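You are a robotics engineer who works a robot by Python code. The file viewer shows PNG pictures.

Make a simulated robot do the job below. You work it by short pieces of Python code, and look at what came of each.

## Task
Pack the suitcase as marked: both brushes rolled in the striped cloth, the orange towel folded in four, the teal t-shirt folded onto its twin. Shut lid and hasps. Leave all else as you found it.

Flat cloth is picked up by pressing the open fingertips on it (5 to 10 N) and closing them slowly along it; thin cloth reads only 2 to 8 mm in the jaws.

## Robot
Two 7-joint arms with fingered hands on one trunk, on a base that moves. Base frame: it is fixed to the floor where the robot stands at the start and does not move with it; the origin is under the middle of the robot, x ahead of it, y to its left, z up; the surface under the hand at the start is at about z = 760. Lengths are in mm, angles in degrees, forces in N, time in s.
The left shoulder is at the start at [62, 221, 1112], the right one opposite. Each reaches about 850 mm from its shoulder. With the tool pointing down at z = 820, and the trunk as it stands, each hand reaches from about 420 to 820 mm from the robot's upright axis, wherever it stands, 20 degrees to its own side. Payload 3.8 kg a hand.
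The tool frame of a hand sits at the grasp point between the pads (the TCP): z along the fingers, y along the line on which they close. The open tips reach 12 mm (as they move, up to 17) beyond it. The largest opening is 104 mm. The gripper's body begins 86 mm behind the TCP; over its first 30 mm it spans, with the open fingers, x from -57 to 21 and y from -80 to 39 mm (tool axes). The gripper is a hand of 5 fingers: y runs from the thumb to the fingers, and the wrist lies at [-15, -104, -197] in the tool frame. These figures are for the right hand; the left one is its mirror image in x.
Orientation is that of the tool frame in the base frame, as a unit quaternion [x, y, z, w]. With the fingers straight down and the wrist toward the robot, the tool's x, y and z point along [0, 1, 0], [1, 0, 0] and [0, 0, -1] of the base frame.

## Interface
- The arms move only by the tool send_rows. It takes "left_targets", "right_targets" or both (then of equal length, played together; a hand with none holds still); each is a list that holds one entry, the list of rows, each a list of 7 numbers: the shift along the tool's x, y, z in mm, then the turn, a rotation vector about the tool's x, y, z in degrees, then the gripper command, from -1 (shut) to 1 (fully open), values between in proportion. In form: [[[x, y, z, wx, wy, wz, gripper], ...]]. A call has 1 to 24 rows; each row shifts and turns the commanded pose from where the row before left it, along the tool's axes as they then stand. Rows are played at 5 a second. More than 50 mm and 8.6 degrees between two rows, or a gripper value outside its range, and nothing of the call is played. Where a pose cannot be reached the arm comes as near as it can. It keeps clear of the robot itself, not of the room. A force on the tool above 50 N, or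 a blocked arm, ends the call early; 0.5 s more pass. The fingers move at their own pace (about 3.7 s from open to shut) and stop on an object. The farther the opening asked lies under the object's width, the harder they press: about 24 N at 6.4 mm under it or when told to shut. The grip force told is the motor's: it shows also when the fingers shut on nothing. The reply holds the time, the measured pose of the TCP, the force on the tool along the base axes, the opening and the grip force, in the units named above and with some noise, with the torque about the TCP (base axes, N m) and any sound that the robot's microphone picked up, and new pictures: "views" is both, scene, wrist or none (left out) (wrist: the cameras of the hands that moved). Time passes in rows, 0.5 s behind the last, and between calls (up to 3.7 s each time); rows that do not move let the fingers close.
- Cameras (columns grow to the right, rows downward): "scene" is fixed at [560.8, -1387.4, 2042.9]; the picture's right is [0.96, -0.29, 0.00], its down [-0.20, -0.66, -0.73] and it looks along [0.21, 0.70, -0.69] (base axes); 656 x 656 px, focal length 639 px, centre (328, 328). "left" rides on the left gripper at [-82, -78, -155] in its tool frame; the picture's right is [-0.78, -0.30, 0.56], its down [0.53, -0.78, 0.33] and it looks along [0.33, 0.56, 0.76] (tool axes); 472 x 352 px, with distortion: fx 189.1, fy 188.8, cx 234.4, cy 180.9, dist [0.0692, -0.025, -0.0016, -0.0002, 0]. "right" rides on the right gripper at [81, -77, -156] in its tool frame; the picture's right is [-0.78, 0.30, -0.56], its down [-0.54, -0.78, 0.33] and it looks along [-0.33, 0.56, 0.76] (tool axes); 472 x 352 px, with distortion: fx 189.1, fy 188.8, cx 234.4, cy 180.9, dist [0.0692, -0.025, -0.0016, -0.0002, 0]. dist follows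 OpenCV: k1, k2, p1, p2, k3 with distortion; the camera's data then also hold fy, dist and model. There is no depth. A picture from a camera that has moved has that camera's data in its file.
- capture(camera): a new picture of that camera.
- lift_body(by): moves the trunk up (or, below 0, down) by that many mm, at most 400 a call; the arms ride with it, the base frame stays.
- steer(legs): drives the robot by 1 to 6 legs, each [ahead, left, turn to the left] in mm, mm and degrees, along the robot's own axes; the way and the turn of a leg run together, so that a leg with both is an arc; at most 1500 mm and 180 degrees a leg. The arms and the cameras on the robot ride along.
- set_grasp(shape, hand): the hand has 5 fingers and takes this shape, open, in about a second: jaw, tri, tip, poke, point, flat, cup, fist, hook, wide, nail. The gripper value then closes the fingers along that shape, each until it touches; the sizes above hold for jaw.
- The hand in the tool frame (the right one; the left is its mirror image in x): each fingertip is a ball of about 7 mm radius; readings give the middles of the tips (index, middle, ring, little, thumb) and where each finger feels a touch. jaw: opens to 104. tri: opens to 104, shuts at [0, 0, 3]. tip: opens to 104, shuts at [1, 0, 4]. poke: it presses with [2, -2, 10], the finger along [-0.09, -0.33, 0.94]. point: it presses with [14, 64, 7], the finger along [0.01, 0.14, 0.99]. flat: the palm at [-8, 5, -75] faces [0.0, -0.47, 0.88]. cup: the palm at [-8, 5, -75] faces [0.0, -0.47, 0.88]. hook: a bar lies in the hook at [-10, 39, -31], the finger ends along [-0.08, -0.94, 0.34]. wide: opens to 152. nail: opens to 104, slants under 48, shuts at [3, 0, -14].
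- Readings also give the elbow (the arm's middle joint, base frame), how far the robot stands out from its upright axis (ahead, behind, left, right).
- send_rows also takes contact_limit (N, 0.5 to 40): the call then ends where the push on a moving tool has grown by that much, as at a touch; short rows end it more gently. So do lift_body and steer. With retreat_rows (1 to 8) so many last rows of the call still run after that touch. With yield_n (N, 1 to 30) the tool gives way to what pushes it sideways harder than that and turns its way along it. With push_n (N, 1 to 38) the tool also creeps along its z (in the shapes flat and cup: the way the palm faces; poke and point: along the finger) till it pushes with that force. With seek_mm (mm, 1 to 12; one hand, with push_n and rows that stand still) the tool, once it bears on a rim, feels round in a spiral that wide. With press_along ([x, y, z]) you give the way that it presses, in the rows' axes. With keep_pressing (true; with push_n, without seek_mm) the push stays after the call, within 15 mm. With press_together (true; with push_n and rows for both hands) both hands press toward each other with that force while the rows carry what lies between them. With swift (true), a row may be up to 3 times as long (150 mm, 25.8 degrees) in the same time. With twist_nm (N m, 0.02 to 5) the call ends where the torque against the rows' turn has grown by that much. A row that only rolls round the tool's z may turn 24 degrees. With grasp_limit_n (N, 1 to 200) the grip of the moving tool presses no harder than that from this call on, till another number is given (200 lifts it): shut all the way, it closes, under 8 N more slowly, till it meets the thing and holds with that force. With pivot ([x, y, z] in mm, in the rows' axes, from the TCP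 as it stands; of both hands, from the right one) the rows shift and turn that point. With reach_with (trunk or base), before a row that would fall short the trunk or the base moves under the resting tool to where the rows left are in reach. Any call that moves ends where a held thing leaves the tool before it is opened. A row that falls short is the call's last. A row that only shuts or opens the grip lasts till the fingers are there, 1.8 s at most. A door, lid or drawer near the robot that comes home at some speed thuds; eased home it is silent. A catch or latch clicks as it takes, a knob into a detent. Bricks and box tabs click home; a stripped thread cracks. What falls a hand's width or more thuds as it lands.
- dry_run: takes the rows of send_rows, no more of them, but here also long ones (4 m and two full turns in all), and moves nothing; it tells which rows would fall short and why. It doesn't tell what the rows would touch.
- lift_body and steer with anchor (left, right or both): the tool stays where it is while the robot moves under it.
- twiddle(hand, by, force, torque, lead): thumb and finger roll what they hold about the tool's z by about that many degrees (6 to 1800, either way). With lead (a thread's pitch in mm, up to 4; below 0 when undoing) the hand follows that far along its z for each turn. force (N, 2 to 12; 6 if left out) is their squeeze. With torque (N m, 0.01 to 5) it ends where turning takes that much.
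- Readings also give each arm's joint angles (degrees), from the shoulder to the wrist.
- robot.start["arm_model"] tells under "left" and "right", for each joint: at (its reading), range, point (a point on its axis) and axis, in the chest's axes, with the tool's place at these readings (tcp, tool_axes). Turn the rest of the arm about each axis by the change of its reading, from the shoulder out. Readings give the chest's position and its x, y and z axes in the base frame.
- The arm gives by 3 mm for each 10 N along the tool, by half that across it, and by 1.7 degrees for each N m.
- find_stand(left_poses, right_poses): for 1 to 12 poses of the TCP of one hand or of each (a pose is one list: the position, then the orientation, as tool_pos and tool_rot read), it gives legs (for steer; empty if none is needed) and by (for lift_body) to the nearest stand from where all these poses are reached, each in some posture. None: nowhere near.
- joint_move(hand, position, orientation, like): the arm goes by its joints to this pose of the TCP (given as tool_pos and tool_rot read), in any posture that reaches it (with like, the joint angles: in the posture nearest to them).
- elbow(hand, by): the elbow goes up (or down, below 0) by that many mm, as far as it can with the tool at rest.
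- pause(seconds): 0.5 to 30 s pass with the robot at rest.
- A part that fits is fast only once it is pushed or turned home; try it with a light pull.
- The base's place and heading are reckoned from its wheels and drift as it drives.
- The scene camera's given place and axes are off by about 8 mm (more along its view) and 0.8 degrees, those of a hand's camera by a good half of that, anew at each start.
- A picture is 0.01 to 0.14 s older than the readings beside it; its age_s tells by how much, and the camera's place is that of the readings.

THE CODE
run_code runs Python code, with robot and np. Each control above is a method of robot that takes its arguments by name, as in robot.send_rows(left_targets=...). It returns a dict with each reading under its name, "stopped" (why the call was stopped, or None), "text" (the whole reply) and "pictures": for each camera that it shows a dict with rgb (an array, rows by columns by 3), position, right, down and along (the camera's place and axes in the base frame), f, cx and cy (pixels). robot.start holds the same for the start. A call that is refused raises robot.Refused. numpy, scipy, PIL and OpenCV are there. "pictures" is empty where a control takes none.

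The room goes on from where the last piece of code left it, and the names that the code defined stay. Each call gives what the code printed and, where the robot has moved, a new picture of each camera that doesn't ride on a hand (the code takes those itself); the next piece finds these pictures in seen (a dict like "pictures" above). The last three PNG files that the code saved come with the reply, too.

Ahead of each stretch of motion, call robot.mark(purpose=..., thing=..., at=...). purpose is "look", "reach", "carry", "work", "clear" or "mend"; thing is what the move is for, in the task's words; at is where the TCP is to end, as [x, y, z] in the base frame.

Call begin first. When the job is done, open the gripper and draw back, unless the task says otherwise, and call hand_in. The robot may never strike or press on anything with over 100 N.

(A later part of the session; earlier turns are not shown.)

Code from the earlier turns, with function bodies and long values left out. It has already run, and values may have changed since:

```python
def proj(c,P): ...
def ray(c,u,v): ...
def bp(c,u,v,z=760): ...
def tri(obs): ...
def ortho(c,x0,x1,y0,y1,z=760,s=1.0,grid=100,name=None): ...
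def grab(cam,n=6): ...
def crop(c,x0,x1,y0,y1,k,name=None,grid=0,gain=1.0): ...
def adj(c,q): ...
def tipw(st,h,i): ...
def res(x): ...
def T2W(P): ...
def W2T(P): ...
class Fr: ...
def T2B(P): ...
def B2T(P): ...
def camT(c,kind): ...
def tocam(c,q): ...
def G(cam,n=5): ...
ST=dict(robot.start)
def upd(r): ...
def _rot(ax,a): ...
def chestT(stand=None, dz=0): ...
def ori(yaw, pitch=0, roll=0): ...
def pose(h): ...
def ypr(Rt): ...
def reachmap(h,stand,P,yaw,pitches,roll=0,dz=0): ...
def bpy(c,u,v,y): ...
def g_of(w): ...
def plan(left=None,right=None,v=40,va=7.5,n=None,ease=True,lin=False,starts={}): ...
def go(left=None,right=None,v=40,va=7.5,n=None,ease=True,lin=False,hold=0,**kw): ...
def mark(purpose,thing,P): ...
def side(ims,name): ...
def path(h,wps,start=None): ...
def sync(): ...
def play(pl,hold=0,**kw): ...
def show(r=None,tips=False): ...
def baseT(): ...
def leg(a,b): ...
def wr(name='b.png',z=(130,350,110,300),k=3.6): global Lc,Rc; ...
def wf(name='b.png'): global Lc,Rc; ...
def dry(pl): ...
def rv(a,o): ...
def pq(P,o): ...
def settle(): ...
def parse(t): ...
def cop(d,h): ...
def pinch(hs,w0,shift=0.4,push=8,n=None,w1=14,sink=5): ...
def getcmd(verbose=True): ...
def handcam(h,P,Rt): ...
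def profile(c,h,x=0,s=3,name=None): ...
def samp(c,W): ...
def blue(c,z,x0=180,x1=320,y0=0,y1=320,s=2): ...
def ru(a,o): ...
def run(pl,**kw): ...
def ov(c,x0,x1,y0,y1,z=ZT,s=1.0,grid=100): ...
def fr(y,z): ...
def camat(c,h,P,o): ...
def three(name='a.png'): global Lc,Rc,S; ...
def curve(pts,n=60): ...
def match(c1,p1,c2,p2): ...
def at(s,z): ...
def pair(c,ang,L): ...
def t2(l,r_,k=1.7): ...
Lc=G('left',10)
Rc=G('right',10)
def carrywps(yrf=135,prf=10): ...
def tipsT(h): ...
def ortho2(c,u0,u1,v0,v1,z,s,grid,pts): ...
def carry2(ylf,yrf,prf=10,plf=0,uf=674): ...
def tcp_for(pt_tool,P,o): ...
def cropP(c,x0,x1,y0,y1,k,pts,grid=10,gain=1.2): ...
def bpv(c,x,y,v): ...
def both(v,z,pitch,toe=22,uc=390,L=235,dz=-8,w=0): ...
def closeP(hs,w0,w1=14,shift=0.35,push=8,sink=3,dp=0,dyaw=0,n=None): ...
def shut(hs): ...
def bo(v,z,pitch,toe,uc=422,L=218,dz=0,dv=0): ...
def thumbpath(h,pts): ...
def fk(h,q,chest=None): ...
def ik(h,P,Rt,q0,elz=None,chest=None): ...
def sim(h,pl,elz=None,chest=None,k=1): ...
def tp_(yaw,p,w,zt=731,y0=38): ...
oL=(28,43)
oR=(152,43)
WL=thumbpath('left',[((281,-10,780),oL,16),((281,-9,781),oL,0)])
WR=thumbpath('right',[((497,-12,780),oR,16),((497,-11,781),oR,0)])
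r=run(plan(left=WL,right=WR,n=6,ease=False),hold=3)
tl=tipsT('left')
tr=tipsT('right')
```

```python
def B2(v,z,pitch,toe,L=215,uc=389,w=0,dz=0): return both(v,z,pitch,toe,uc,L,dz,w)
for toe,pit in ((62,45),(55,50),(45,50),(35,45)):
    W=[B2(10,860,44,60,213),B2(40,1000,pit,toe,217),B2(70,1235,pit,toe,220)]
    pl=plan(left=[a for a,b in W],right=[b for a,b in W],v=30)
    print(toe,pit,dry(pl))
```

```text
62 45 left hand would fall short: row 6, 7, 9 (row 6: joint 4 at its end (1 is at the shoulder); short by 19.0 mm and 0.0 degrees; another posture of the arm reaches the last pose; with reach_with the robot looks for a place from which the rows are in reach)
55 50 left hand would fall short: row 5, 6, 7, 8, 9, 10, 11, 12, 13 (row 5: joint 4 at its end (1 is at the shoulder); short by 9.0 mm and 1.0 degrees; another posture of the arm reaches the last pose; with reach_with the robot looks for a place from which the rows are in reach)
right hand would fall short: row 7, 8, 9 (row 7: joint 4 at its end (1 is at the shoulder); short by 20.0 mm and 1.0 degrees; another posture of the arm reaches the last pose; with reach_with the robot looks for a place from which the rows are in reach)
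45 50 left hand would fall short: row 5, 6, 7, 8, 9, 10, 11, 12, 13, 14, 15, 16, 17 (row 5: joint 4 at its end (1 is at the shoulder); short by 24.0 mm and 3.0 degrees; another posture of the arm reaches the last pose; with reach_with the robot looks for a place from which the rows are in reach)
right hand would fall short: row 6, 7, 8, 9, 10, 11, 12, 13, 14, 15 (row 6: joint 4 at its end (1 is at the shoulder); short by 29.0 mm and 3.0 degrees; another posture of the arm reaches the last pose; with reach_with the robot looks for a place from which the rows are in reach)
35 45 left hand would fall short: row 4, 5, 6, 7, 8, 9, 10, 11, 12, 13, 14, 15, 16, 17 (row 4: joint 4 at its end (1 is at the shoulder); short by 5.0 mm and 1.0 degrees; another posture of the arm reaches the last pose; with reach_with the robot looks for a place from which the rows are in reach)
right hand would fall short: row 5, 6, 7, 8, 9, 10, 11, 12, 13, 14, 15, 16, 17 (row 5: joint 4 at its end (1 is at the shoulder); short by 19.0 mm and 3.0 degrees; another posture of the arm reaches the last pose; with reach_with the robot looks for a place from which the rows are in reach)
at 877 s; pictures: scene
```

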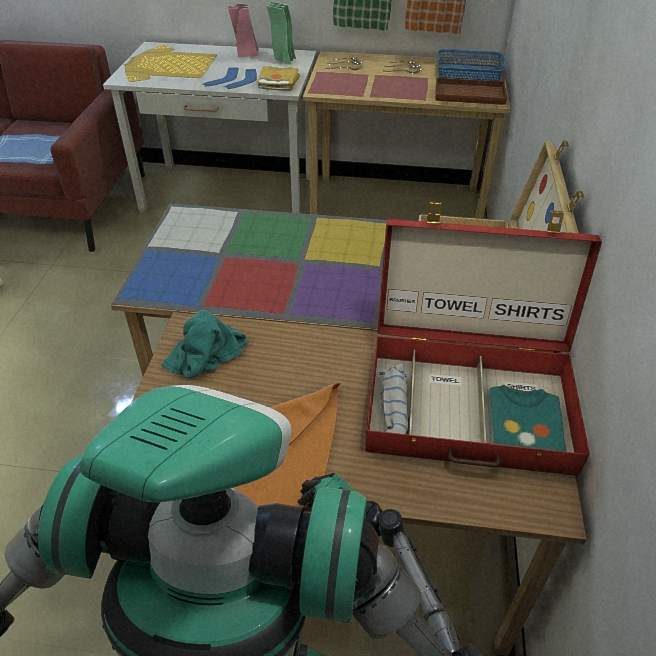

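```python
for toe,pit,v1,v2 in ((62,45,110,120),(55,45,120,130),(50,45,130,140),(45,45,140,150)):
    W=[B2(25,850,44,61,213),B2(v1,1000,pit,toe,217),B2(v2,1235,pit,toe,220)]
    pl=plan(left=[a for a,b in W],right=[b for a,b in W],v=30)
    print(toe,pit,dry(pl))
W=[B2(25,850,44,61,213),B2(120,1000,45,55,217),B2(130,1235,45,55,220),B2(100,1172,45,55,220),B2(180,1135,45,55,220),B2(300,1055,45,55,220),B2(390,935,45,55,220),B2(350,900,45,55,220),B2(280,865,45,55,220),B2(200,825,45,55,220),B2(125,795,45,55,220)]
pl=plan(left=[a for a,b in W],right=[b for a,b in W],v=45);print(dry(pl))
sim('left',pl,k=2)
```

```text
62 45 every row is in reach
55 45 every row is in reach
50 45 every row is in reach
45 45 every row is in reach
every row is in reach
0 [-31, 39, 7, 133, 111, -39, -83] 0.0 [ -22. -393.  917.]
2 [-25, 47, 11, 137, 110, -34, -67] 0.0 [ -51. -354.  928.]
4 [-11, 58, 8, 136, 107, -28, -49] 0.0 [ -82. -292.  953.]
6 [3, 69, 4, 135, 105, -23, -32] 0.0 [-103. -246.  998.]
8 [19, 78, 2, 134, 108, -25, -19] 0.0 [-115. -223. 1049.]
10 [53, 71, -12, 128, 103, -41, -4] 0.0 [-102. -174. 1049.]
12 [71, 64, -19, 121, 101, -52, 2] 0.0 [ -83. -129. 1061.]
14 [58, 70, -11, 129, 103, -46, 1] 0.0 [-100. -166. 1056.]
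16 [48, 66, -8, 128, 99, -44, -5] 0.0 [ -93. -166. 1025.]
18 [54, 55, -19, 115, 96, -46, -16] 0.0 [ -60. -123.  997.]
20 [57, 47, -23, 101, 96, -47, -28] 0.0 [-28. -95. 979.]
22 [59, 38, -25, 86, 99, -48, -41] 0.0 [  6. -73. 964.]
24 [61, 29, -25, 67, 102, -50, -59] 0.0 [ 48. -49. 957.]
26 [56, 27, -24, 65, 104, -49, -66] 0.0 [ 55. -60. 936.]
28 [40, 34, -21, 84, 105, -43, -64] 0.0 [  22. -121.  900.]
30 [25, 38, -17, 98, 106, -38, -65] 0.0 [  -1. -182.  883.]
32 [9, 40, -11, 108, 107, -35, -70] 0.0 [ -14. -245.  876.]
34 [-4, 40, -7, 115, 109, -33, -75] 0.0 [ -16. -295.  877.]
at 877 s; pictures: scene
```

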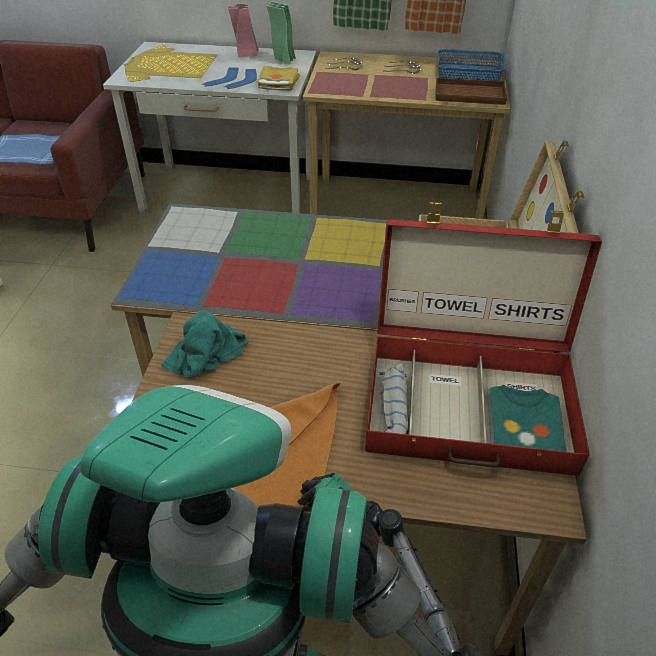

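```python
W=[B2(25,850,44,60,213,385),B2(115,1000,45,52,216,370)]
mark('work','orange towel',W[-1][1][0])
r=run(plan(left=[a for a,b in W],right=[b for a,b in W],v=25));show(r)
wf('w0.png')
```

```text
L [ 261.7  114.9 1000.6] ypr [37.8 45.1 -0.2] w 6.2 gf 23.9 F [-0.6 -1.1  0.5] q [-11, 72, 19, 137, 107, -20, -31]
R [477.3 114.7 999.9] ypr [142.1  45.    0.3] w 0.0 gf 24.1 F [-1.2 -0.9 -1.1] q [28, 66, -20, 136, 81, -23, -8]
t 879.3 stopped None {}
at 880 s; pictures: scene, w0.png
```

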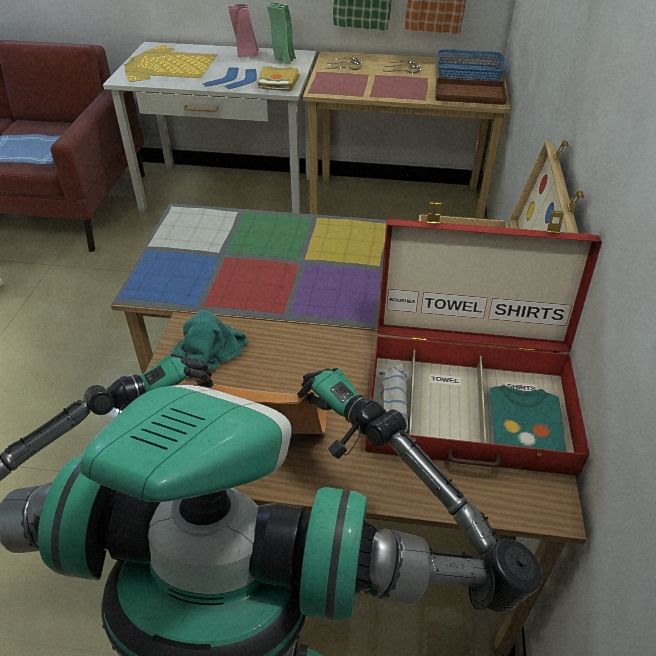

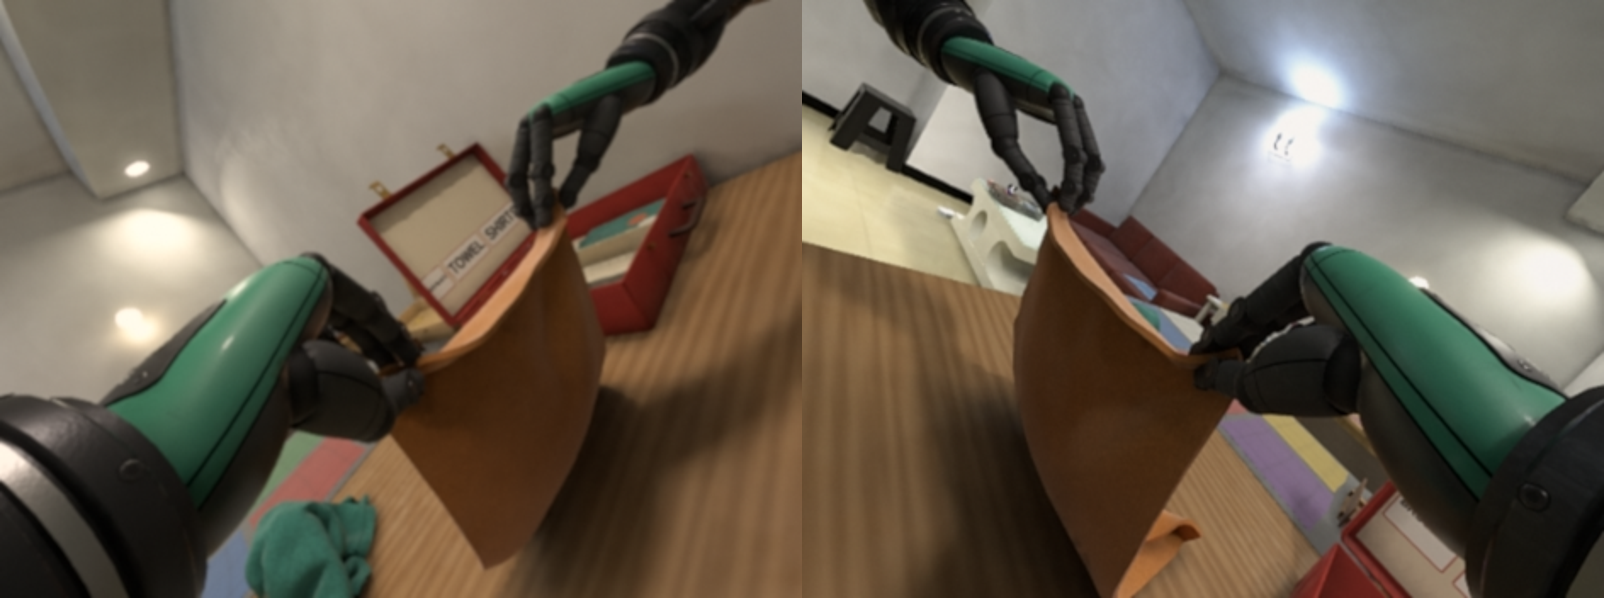

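```python
W=[B2(130,1120,45,48,218,356),B2(130,1225,45,45,220,350)]
mark('work','orange towel',W[-1][1][0])
r=run(plan(left=[a for a,b in W],right=[b for a,b in W],v=22),hold=3);show(r)
wf('w0.png')
```

```text
L [ 239.7  129.9 1225.6] ypr [45.2 45.   0.1] w 6.2 gf 24.2 F [-0.  -1.1  0.5] q [6, 96, 40, 126, 113, -32, 3]
R [ 459.3  130.3 1224.5] ypr [134.9  44.9  -0.1] w 0.0 gf 24.5 F [-1.7 -0.9 -1.2] q [78, 46, -25, 126, 72, -62, 23]
t 882.9 stopped None {'left_mean force': [-0.59, -0.98, 0.56], 'right_mean force': [-1.82, 0.02, -0.99]}
at 886 s; pictures: scene, w0.png
```

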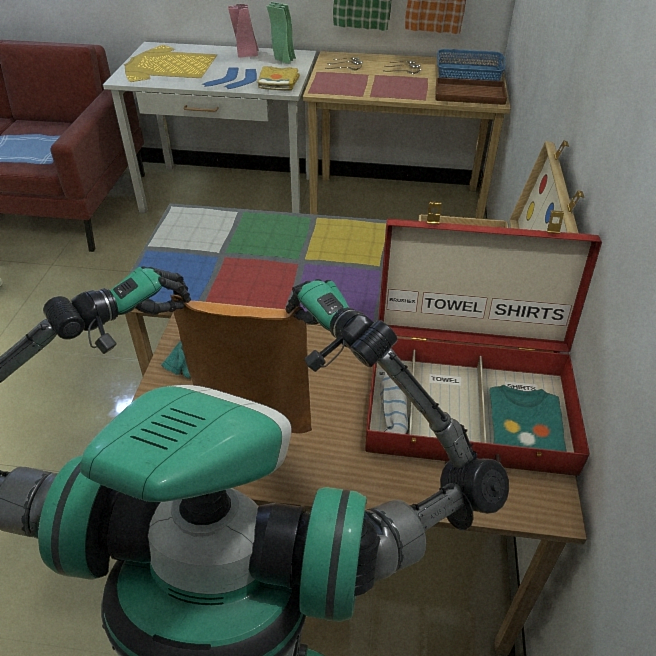

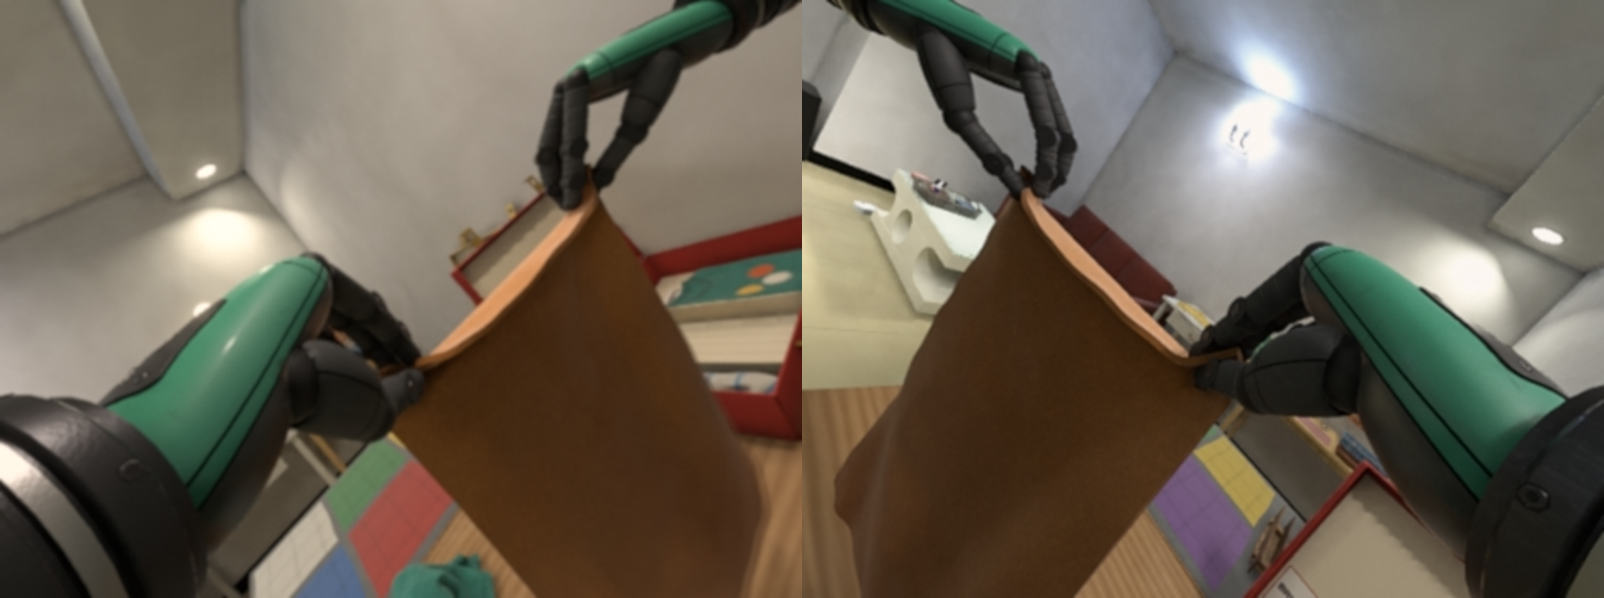

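```python
S=G('scene');Lc=G('left');Rc=G('right')
side([crop(S,160,340,280,460,4,grid=20,gain=1.5),crop(Rc,0,200,170,352,4,grid=20,gain=1.6)],'a.png')
crop(Lc,272,472,170,352,4,grid=20,gain=1.6).save('b.png')
print(Lc['position'],Rc['position'])
```

```text
[ 182.2  -44.3 1282.3] [ 517.2  -42.6 1277. ]
at 886 s; pictures: a.png, b.png
```

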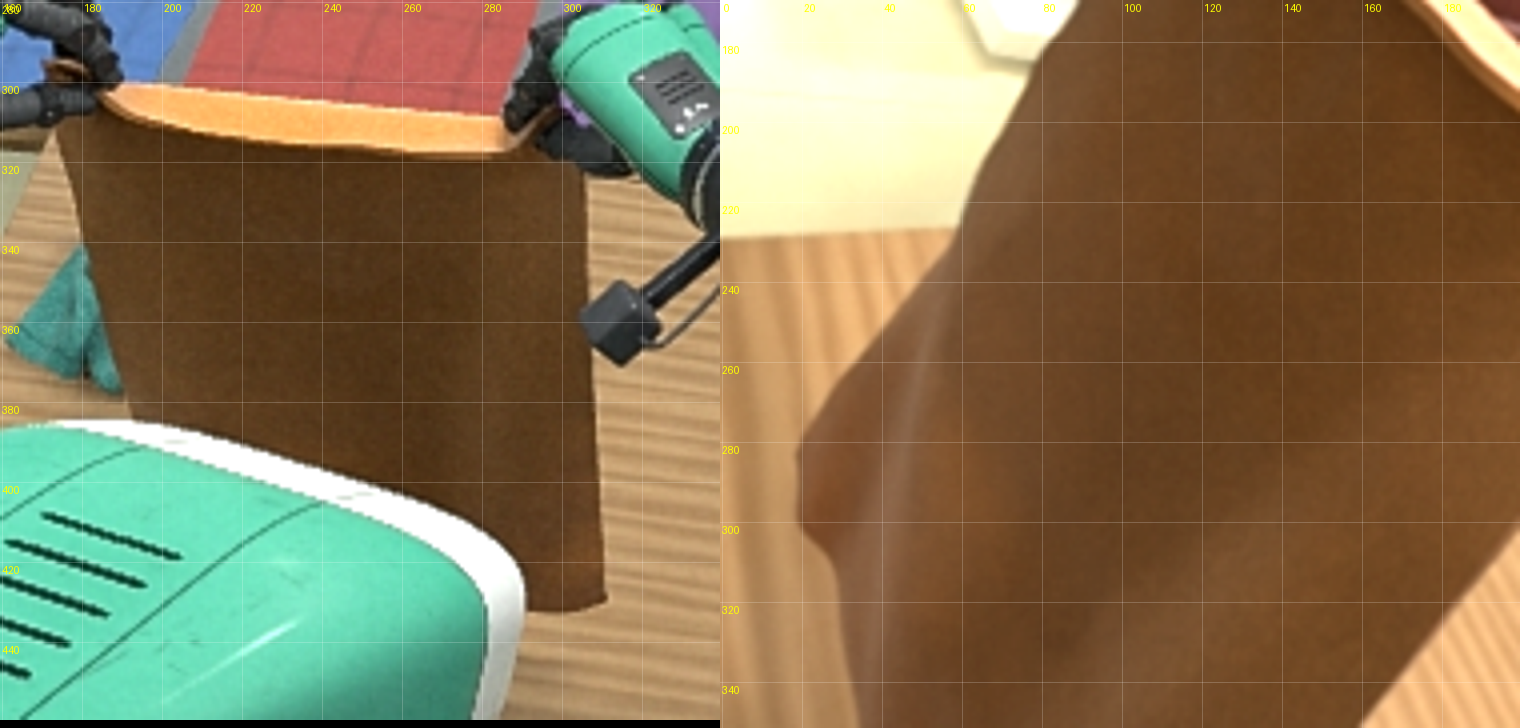

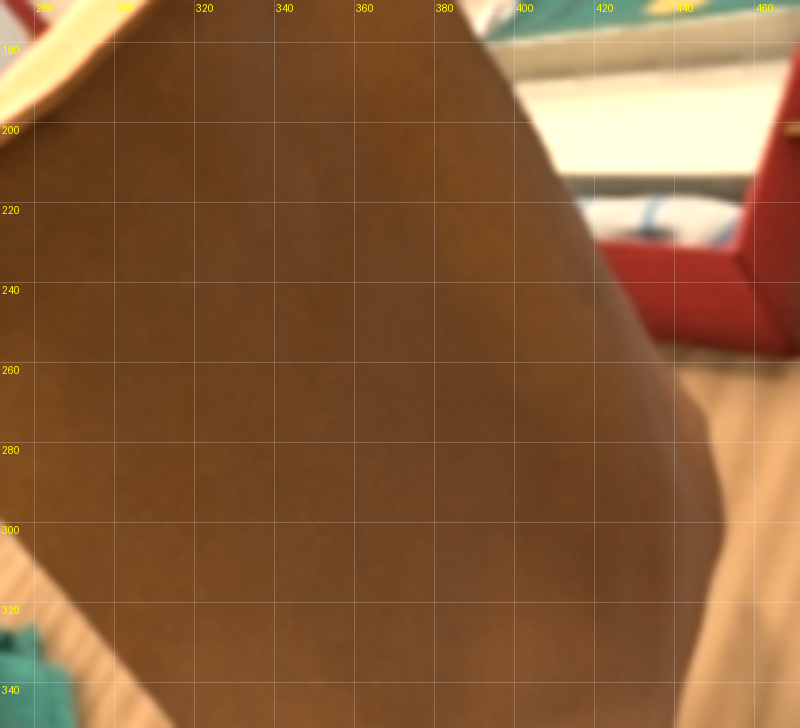

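```python
print(tri([(S,311+3,429-3),(Lc,448,274)]),tri([(S,311,429),(Lc,448,274)]))
for v in(110,130,150,170):
    print(v,'R corner scene',bpv(S,311+3,429-3,v),'L corner by right cam',bpv(Rc,19+5,281+2,v),bpv(Rc,19+5,299+2,v),bpv(Rc,29+5,313+2,v),bpv(Rc,34+5,351+2,v),'| left cam',bpv(Lc,452,302,v),bpv(Lc,441,351,v))
print(bpv(S,173+3,296-3,130),bpv(S,174+3,314-3,150),bpv(S,305+3,320-3,150),bpv(S,192+3,384-3,150))
```

```text
(array([496.9, 142.4, 864.8]), [1.8208856935357958, 1.8208856935356457]) (array([492.5, 137.1, 866.5]), [2.6744010399207525, 2.6744010399206384])
110 R corner scene [502.9 110.  909.7] L corner by right cam [281.7 110.  933.5] [302.6 110.  921.4] [334.6 110.  933.8] [378.8 110.  919.5] | left cam [417.1 110.  905.3] [344.7 110.  898.8]
130 R corner scene [499.6 130.  883.8] L corner by right cam [250.9 130.  888.5] [274.5 130.  874.8] [310.7 130.  888.8] [360.6 130.  872.7] | left cam [447.5 130.  856.4] [365.7 130.  849. ]
150 R corner scene [496.4 150.  857.8] L corner by right cam [220.  150.  843.5] [246.4 150.  828.2] [286.7 150.  843.8] [342.5 150.  825.8] | left cam [478.  150.  807.5] [386.8 150.  799.3]
170 R corner scene [493.1 170.  831.9] L corner by right cam [189.2 170.  798.5] [218.3 170.  781.6] [262.8 170.  798.9] [324.3 170.  779. ] | left cam [508.4 170.  758.7] [407.8 170.  749.6]
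[ 235.2  130.  1249.2] [ 220.2  150.  1183.2] [ 488.3  150.  1200.1] [227.7 150.  973.5]
at 886 s; pictures: none, as the robot has not moved
```

```python
pts=[(u,v,z) for v in (150,) for u in (215,490) for z in (1200,1100,1000,900,860,812)]+[(u,150,812) for u in (270,325,380,435)]
side([cropP(S,160,340,280,470,4,pts,grid=20,gain=1.5),cropP(Rc,0,260,110,352,3.2,pts,grid=20,gain=1.6)],'a.png')
cropP(Lc,212,472,90,352,3.2,pts,grid=20,gain=1.6).save('b.png')
```

```text
at 886 s; pictures: a.png, b.png
```

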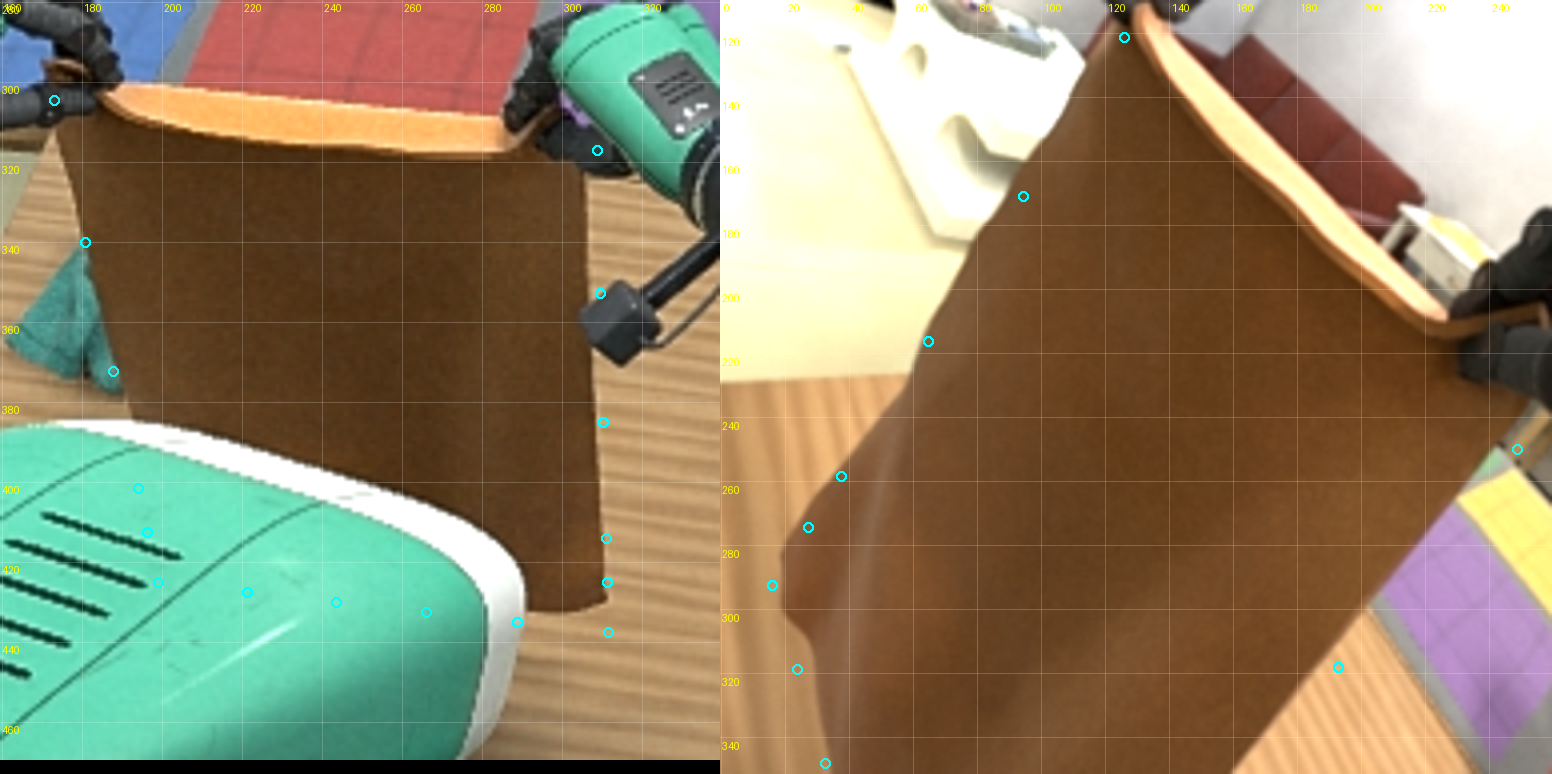

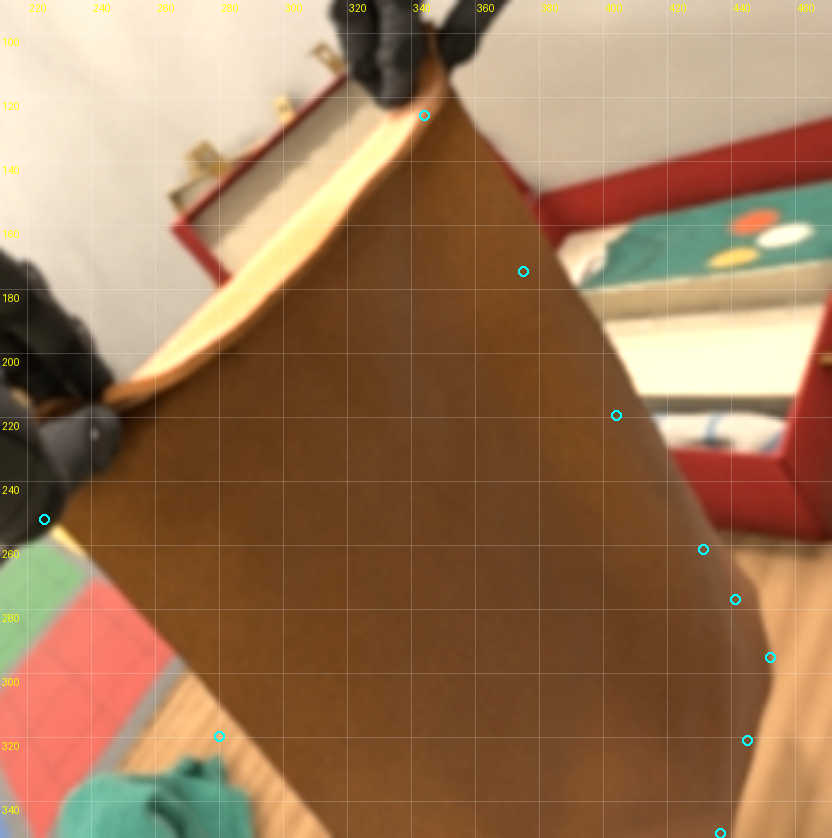

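```python
def WP(pts,pit=45,toe=45,L=218,uc=350): 
    W=[B2(p[0],p[1],p[2] if len(p)>2 else pit,p[3] if len(p)>3 else toe,L,uc) for p in pts];return dict(left=[a for a,b in W],right=[b for a,b in W])
kw=WP([(105,1195),(105,1165),(175,1128),(290,1050),(380,935)])
pl=plan(**kw,v=24);print(dry(pl),len(pl['left']['rows']))
mark('work','orange towel',kw['right'][-1][0])
r=run(pl);show(r);print(ST['right_elbow'])
wf('w0.png')
```

```text
every row is in reach 20
L [242.2 379.7 934. ] ypr [45.1 45.1 -0.3] w 6.2 gf 24.2 F [ 1.7 -1.2  1. ] q [54, 35, -27, 75, 100, -38, -54]
R [457.7 379.9 934.4] ypr [135.3  45.2   0.3] w 0.0 gf 23.7 F [-3.7 -0.8 -0.8] q [61, 23, -37, 71, 92, -32, -48]
t 890.9 stopped None {}
[923.1, -781.9, 943.0]
at 892 s; pictures: scene, w0.png
```

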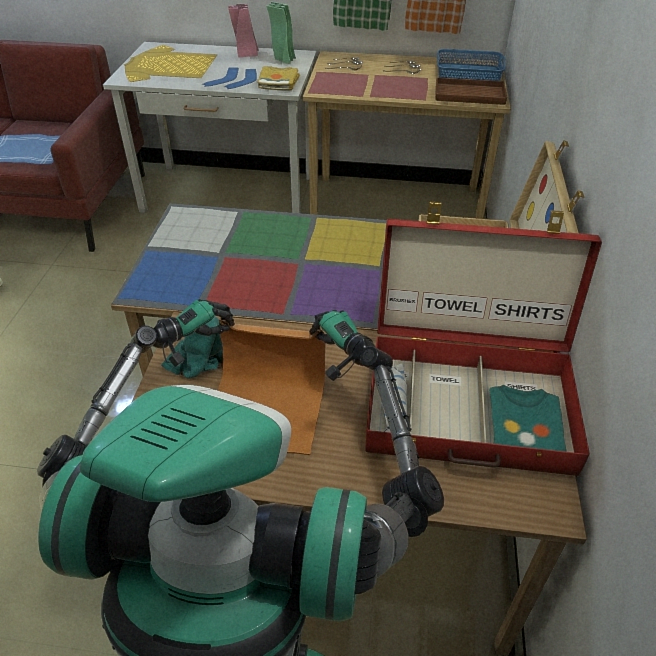

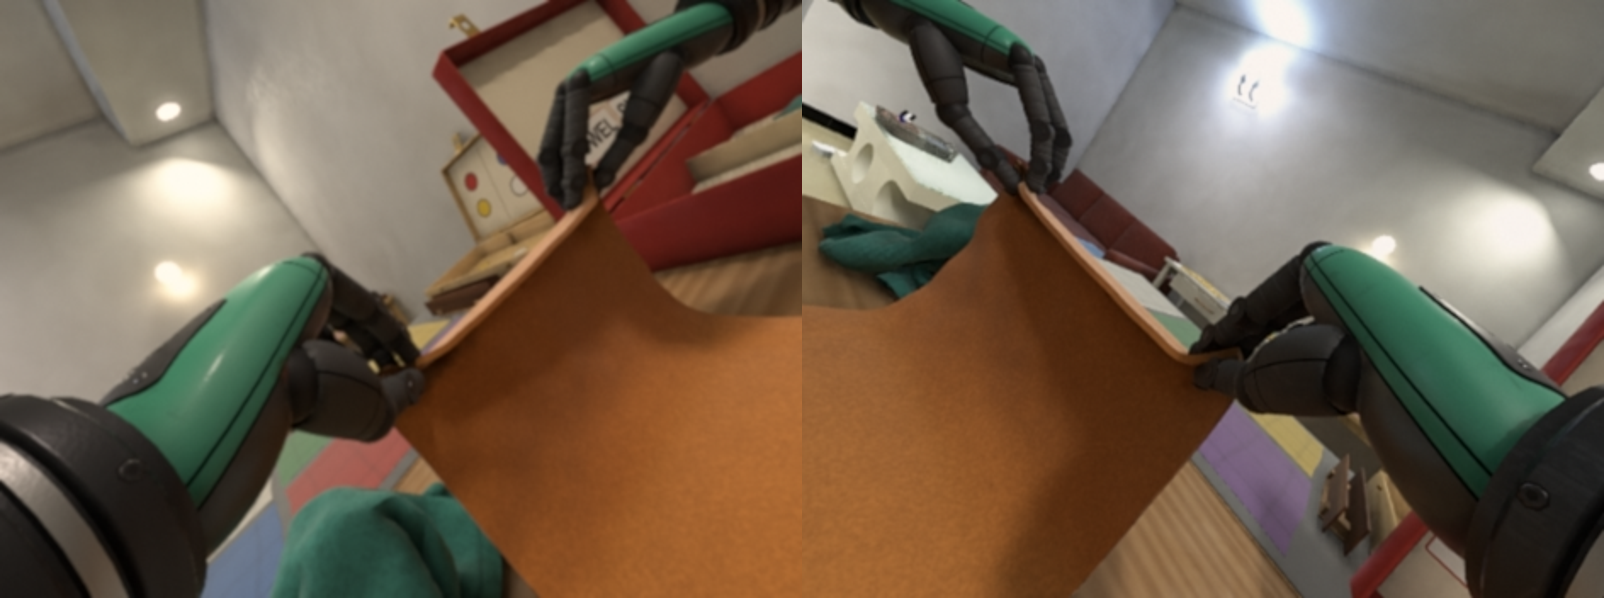

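```python
S=G('scene');crop(S,260,340,400,470,8,'a.png',grid=10,gain=1.3)
print(bp(S,310+3,453-3,767))
kw=WP([(350,905),(280,868),(205,830)],L=211)
pl=plan(**kw,v=24);print(dry(pl),len(pl['left']['rows']))
mark('work','orange towel',kw['right'][-1][0])
r=run(pl);show(r)
wf('w0.png')
```

```text
[493.3 147.5 767. ]
every row is in reach 10
L [243.6 204.6 830. ] ypr [45.1 45.   0.1] w 6.2 gf 24.2 F [-0.9 -1.1  0.6] q [9, 47, -13, 110, 106, -22, -62]
R [455.9 205.  829.6] ypr [135.   44.7   0. ] w 0.0 gf 24.2 F [-1.4 -0.6 -0.5] q [29, 44, -38, 109, 76, -14, -31]
t 894.1 stopped None {}
at 894 s; pictures: scene, a.png, w0.png
```

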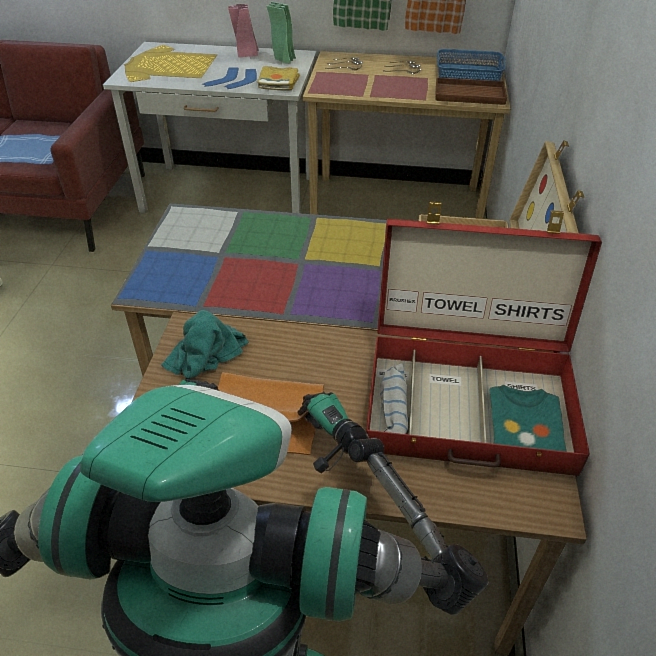

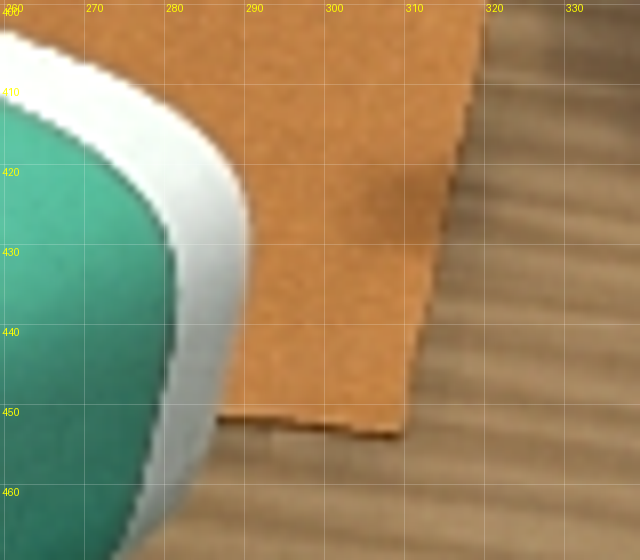

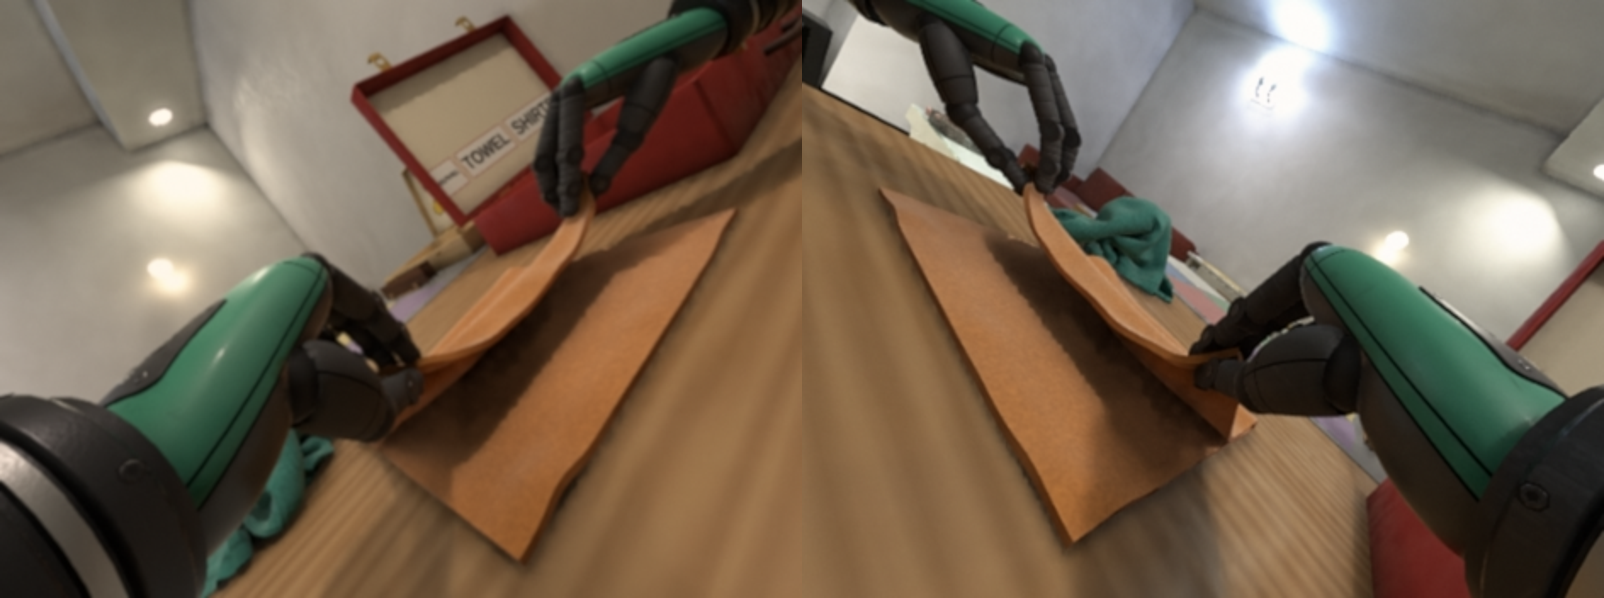

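```python
S=G('scene')
side([crop(Lc,210,472,90,352,3.4,grid=10,gain=1.3),crop(Rc,20,282,80,342,3.4,grid=10,gain=1.3)],'a.png')
side([crop(Lc,205,265,190,250,10,grid=10,gain=2.2),crop(Rc,215,275,185,245,10,grid=10,gain=2.2),crop(Lc,320,380,80,140,10,grid=10,gain=2.2)],'b.png')
crop(S,190,350,360,470,6,'c.png',grid=10,gain=1.3)
```

```text
at 894 s; pictures: a.png, b.png, c.png
```

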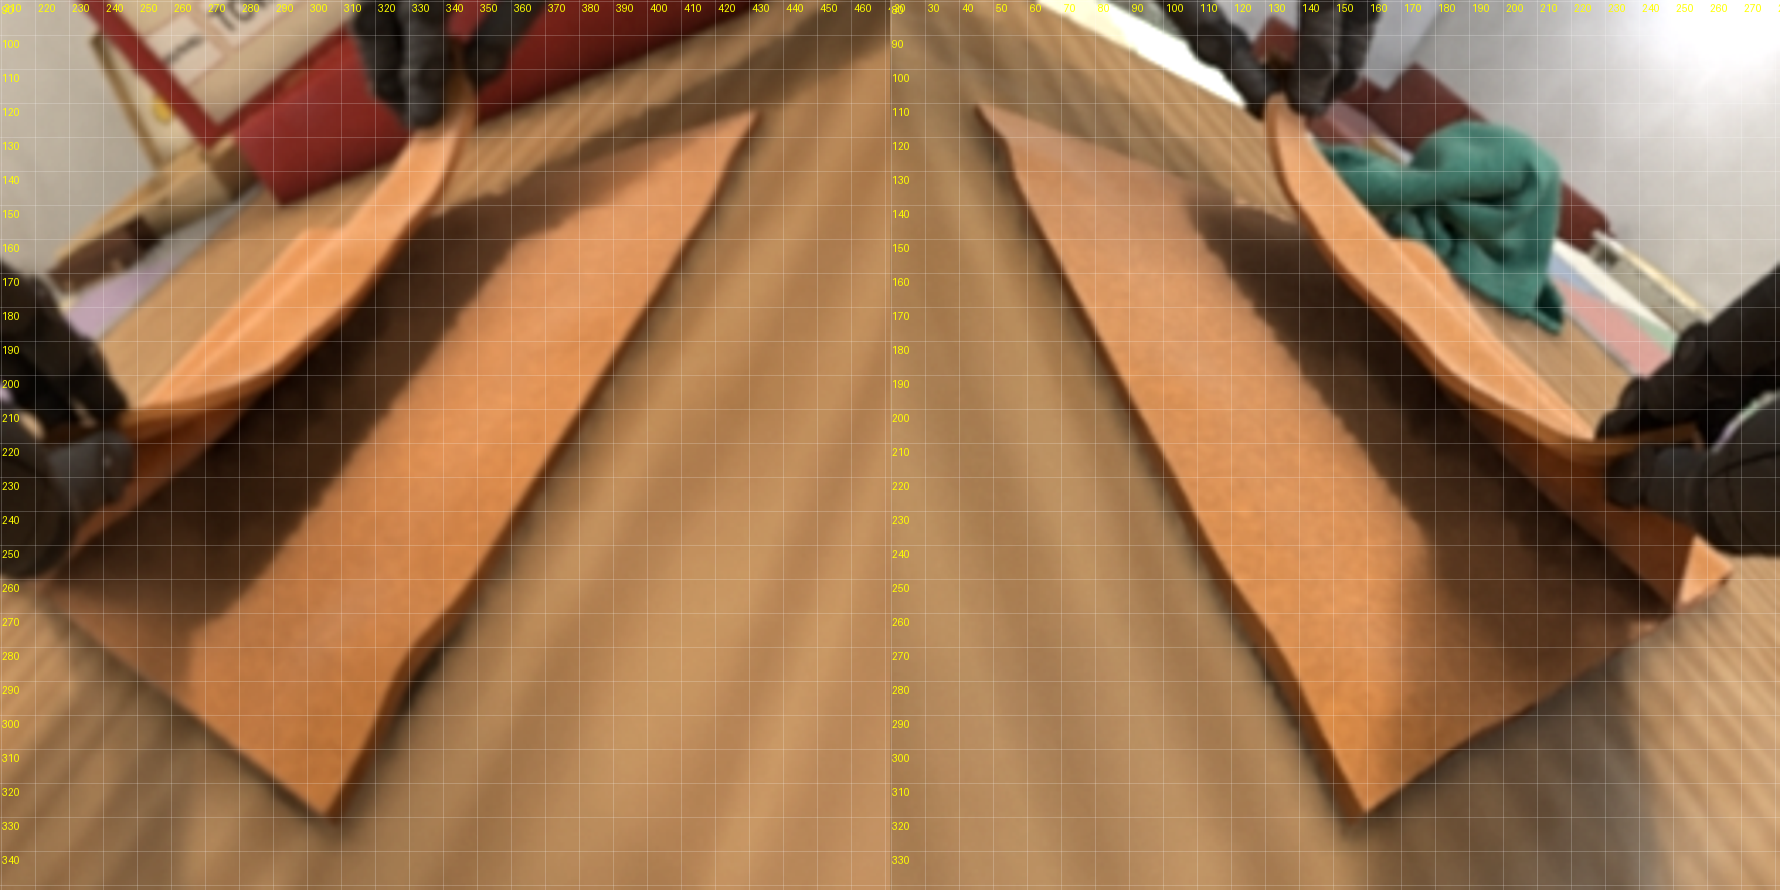

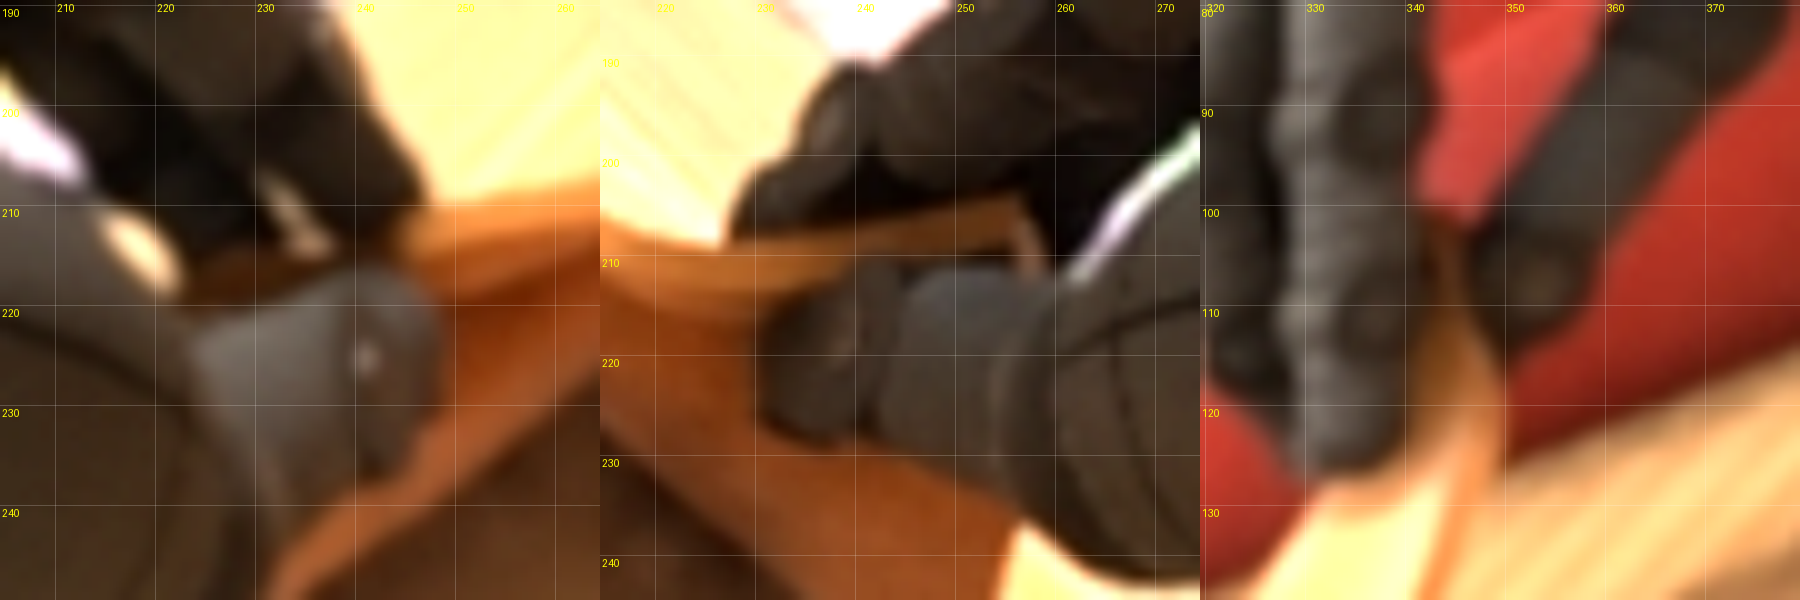

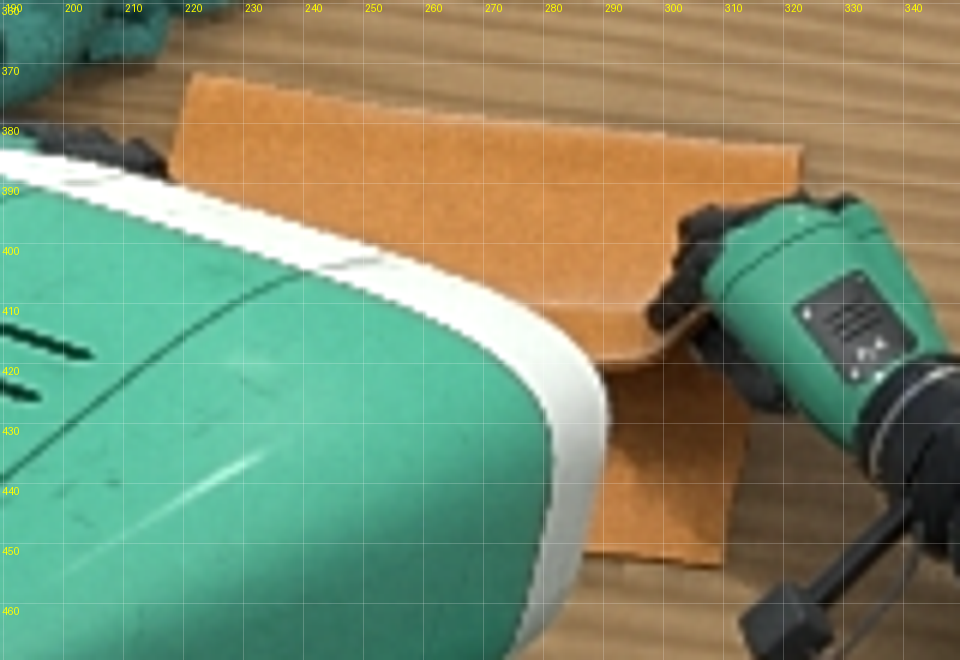

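```python
print('lower L', tri([(Lc,305.5,329),(Rc,45,110)]),tri([(Lc,305.5,329),(Rc,45-5.5,110-2.5)]), bp(Lc,305.5,329,769))
print('lower R', tri([(Lc,432,122),(Rc,159.5,318)]),tri([(Lc,432,122),(Rc,159.5-5.5,318-2.5)]), bp(Rc,159.5,318,769),bp(Rc,159.5-5.5,318-2.5,769),bp(S,310+3,453-3,769),bp(S,310,453,769))
print('held R corner',tri([(Lc,343,100),(Rc,256,204)]),tri([(Lc,343,100),(Rc,256-5.5,204-2.5)]))
print('fold back', bp(S,221.5+3,371.5-3,778),bp(S,323+3,383.5-3,778))
for h,c in (('left',Lc),('right',Rc)):
    print(h,tipsT(h)[[0,4]],proj(Lc,tipsT(h)[[0,4]]),proj(Rc,tipsT(h)[[0,4]]))
side([crop(Rc,105,165,80,140,10,grid=10,gain=2.2)],'b.png')
```

```text
lower L (array([211.3, 135.4, 774. ]), [2.9363435821367236, 2.936343582136627]) (array([210.6, 131.8, 775.5]), [1.2375114824595757, 1.237511482459445]) [211.9 135.9 769. ]
lower R (array([484.2, 132.2, 768.5]), [1.342655289560683, 1.342655289560685]) (array([481.2, 130.5, 769.1]), [0.44393954335088515, 0.44393954335098956]) [484.1 133.5 769. ] [481.1 131.2 769. ] [493.5 146.1 769. ] [487.7 136.4 769. ]
held R corner (array([470.1, 193.1, 848.6]), [3.3432788345541713, 3.3432788345541726]) (array([465.7, 190.4, 848.4]), [2.457024925763042, 2.457024925763355])
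fold back [217.5 371.7 778. ] [495.5 365.8 778. ]
left [[252.5 208.3 834.9]
 [240.6 202.4 825.3]] [[236.8 208.2]
 [237.  223.5]] [[140.2 113.2]
 [128.8 112.9]]
right [[445.4 204.3 829.3]
 [457.4 205.3 823.2]] [[332.7 121.9]
 [338.3 121.7]] [[227.5 205.3]
 [232.4 218. ]]
at 894 s; pictures: b.png
```

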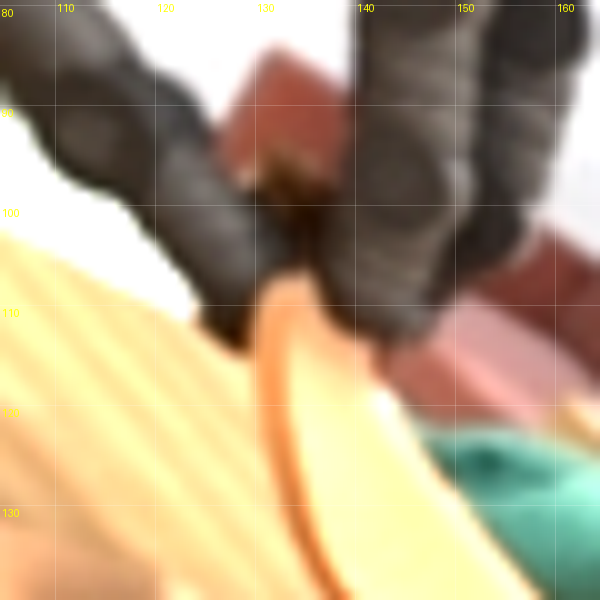

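```python
kw=WP([(170,806),(146,789)],L=215,uc=349)
pl=plan(**kw,v=14);print(dry(pl),len(pl['left']['rows']))
mark('work','orange towel',kw['right'][-1][0])
r=run(pl);show(r)
wf('w0.png');S=G('scene')
side([crop(Lc,190,400,80,290,4.2,grid=10,gain=1.3),crop(Rc,80,290,70,280,4.2,grid=10,gain=1.3)],'a.png')
crop(S,190,350,360,470,6,'c.png',grid=10,gain=1.3)
```

```text
every row is in reach 7
L [241.  146.  789.1] ypr [45.1 45.   0.1] w 6.2 gf 24.3 F [-0.4 -1.   0.7] q [-7, 42, -4, 115, 111, -24, -75]
R [455.8 145.6 788.6] ypr [135.2  45.    0. ] w 0.0 gf 24.2 F [-1.4 -0.6  0.4] q [20, 50, -42, 114, 78, -3, -36]
t 895.9 stopped None {}
at 896 s; pictures: scene, w0.png, a.png, c.png
```

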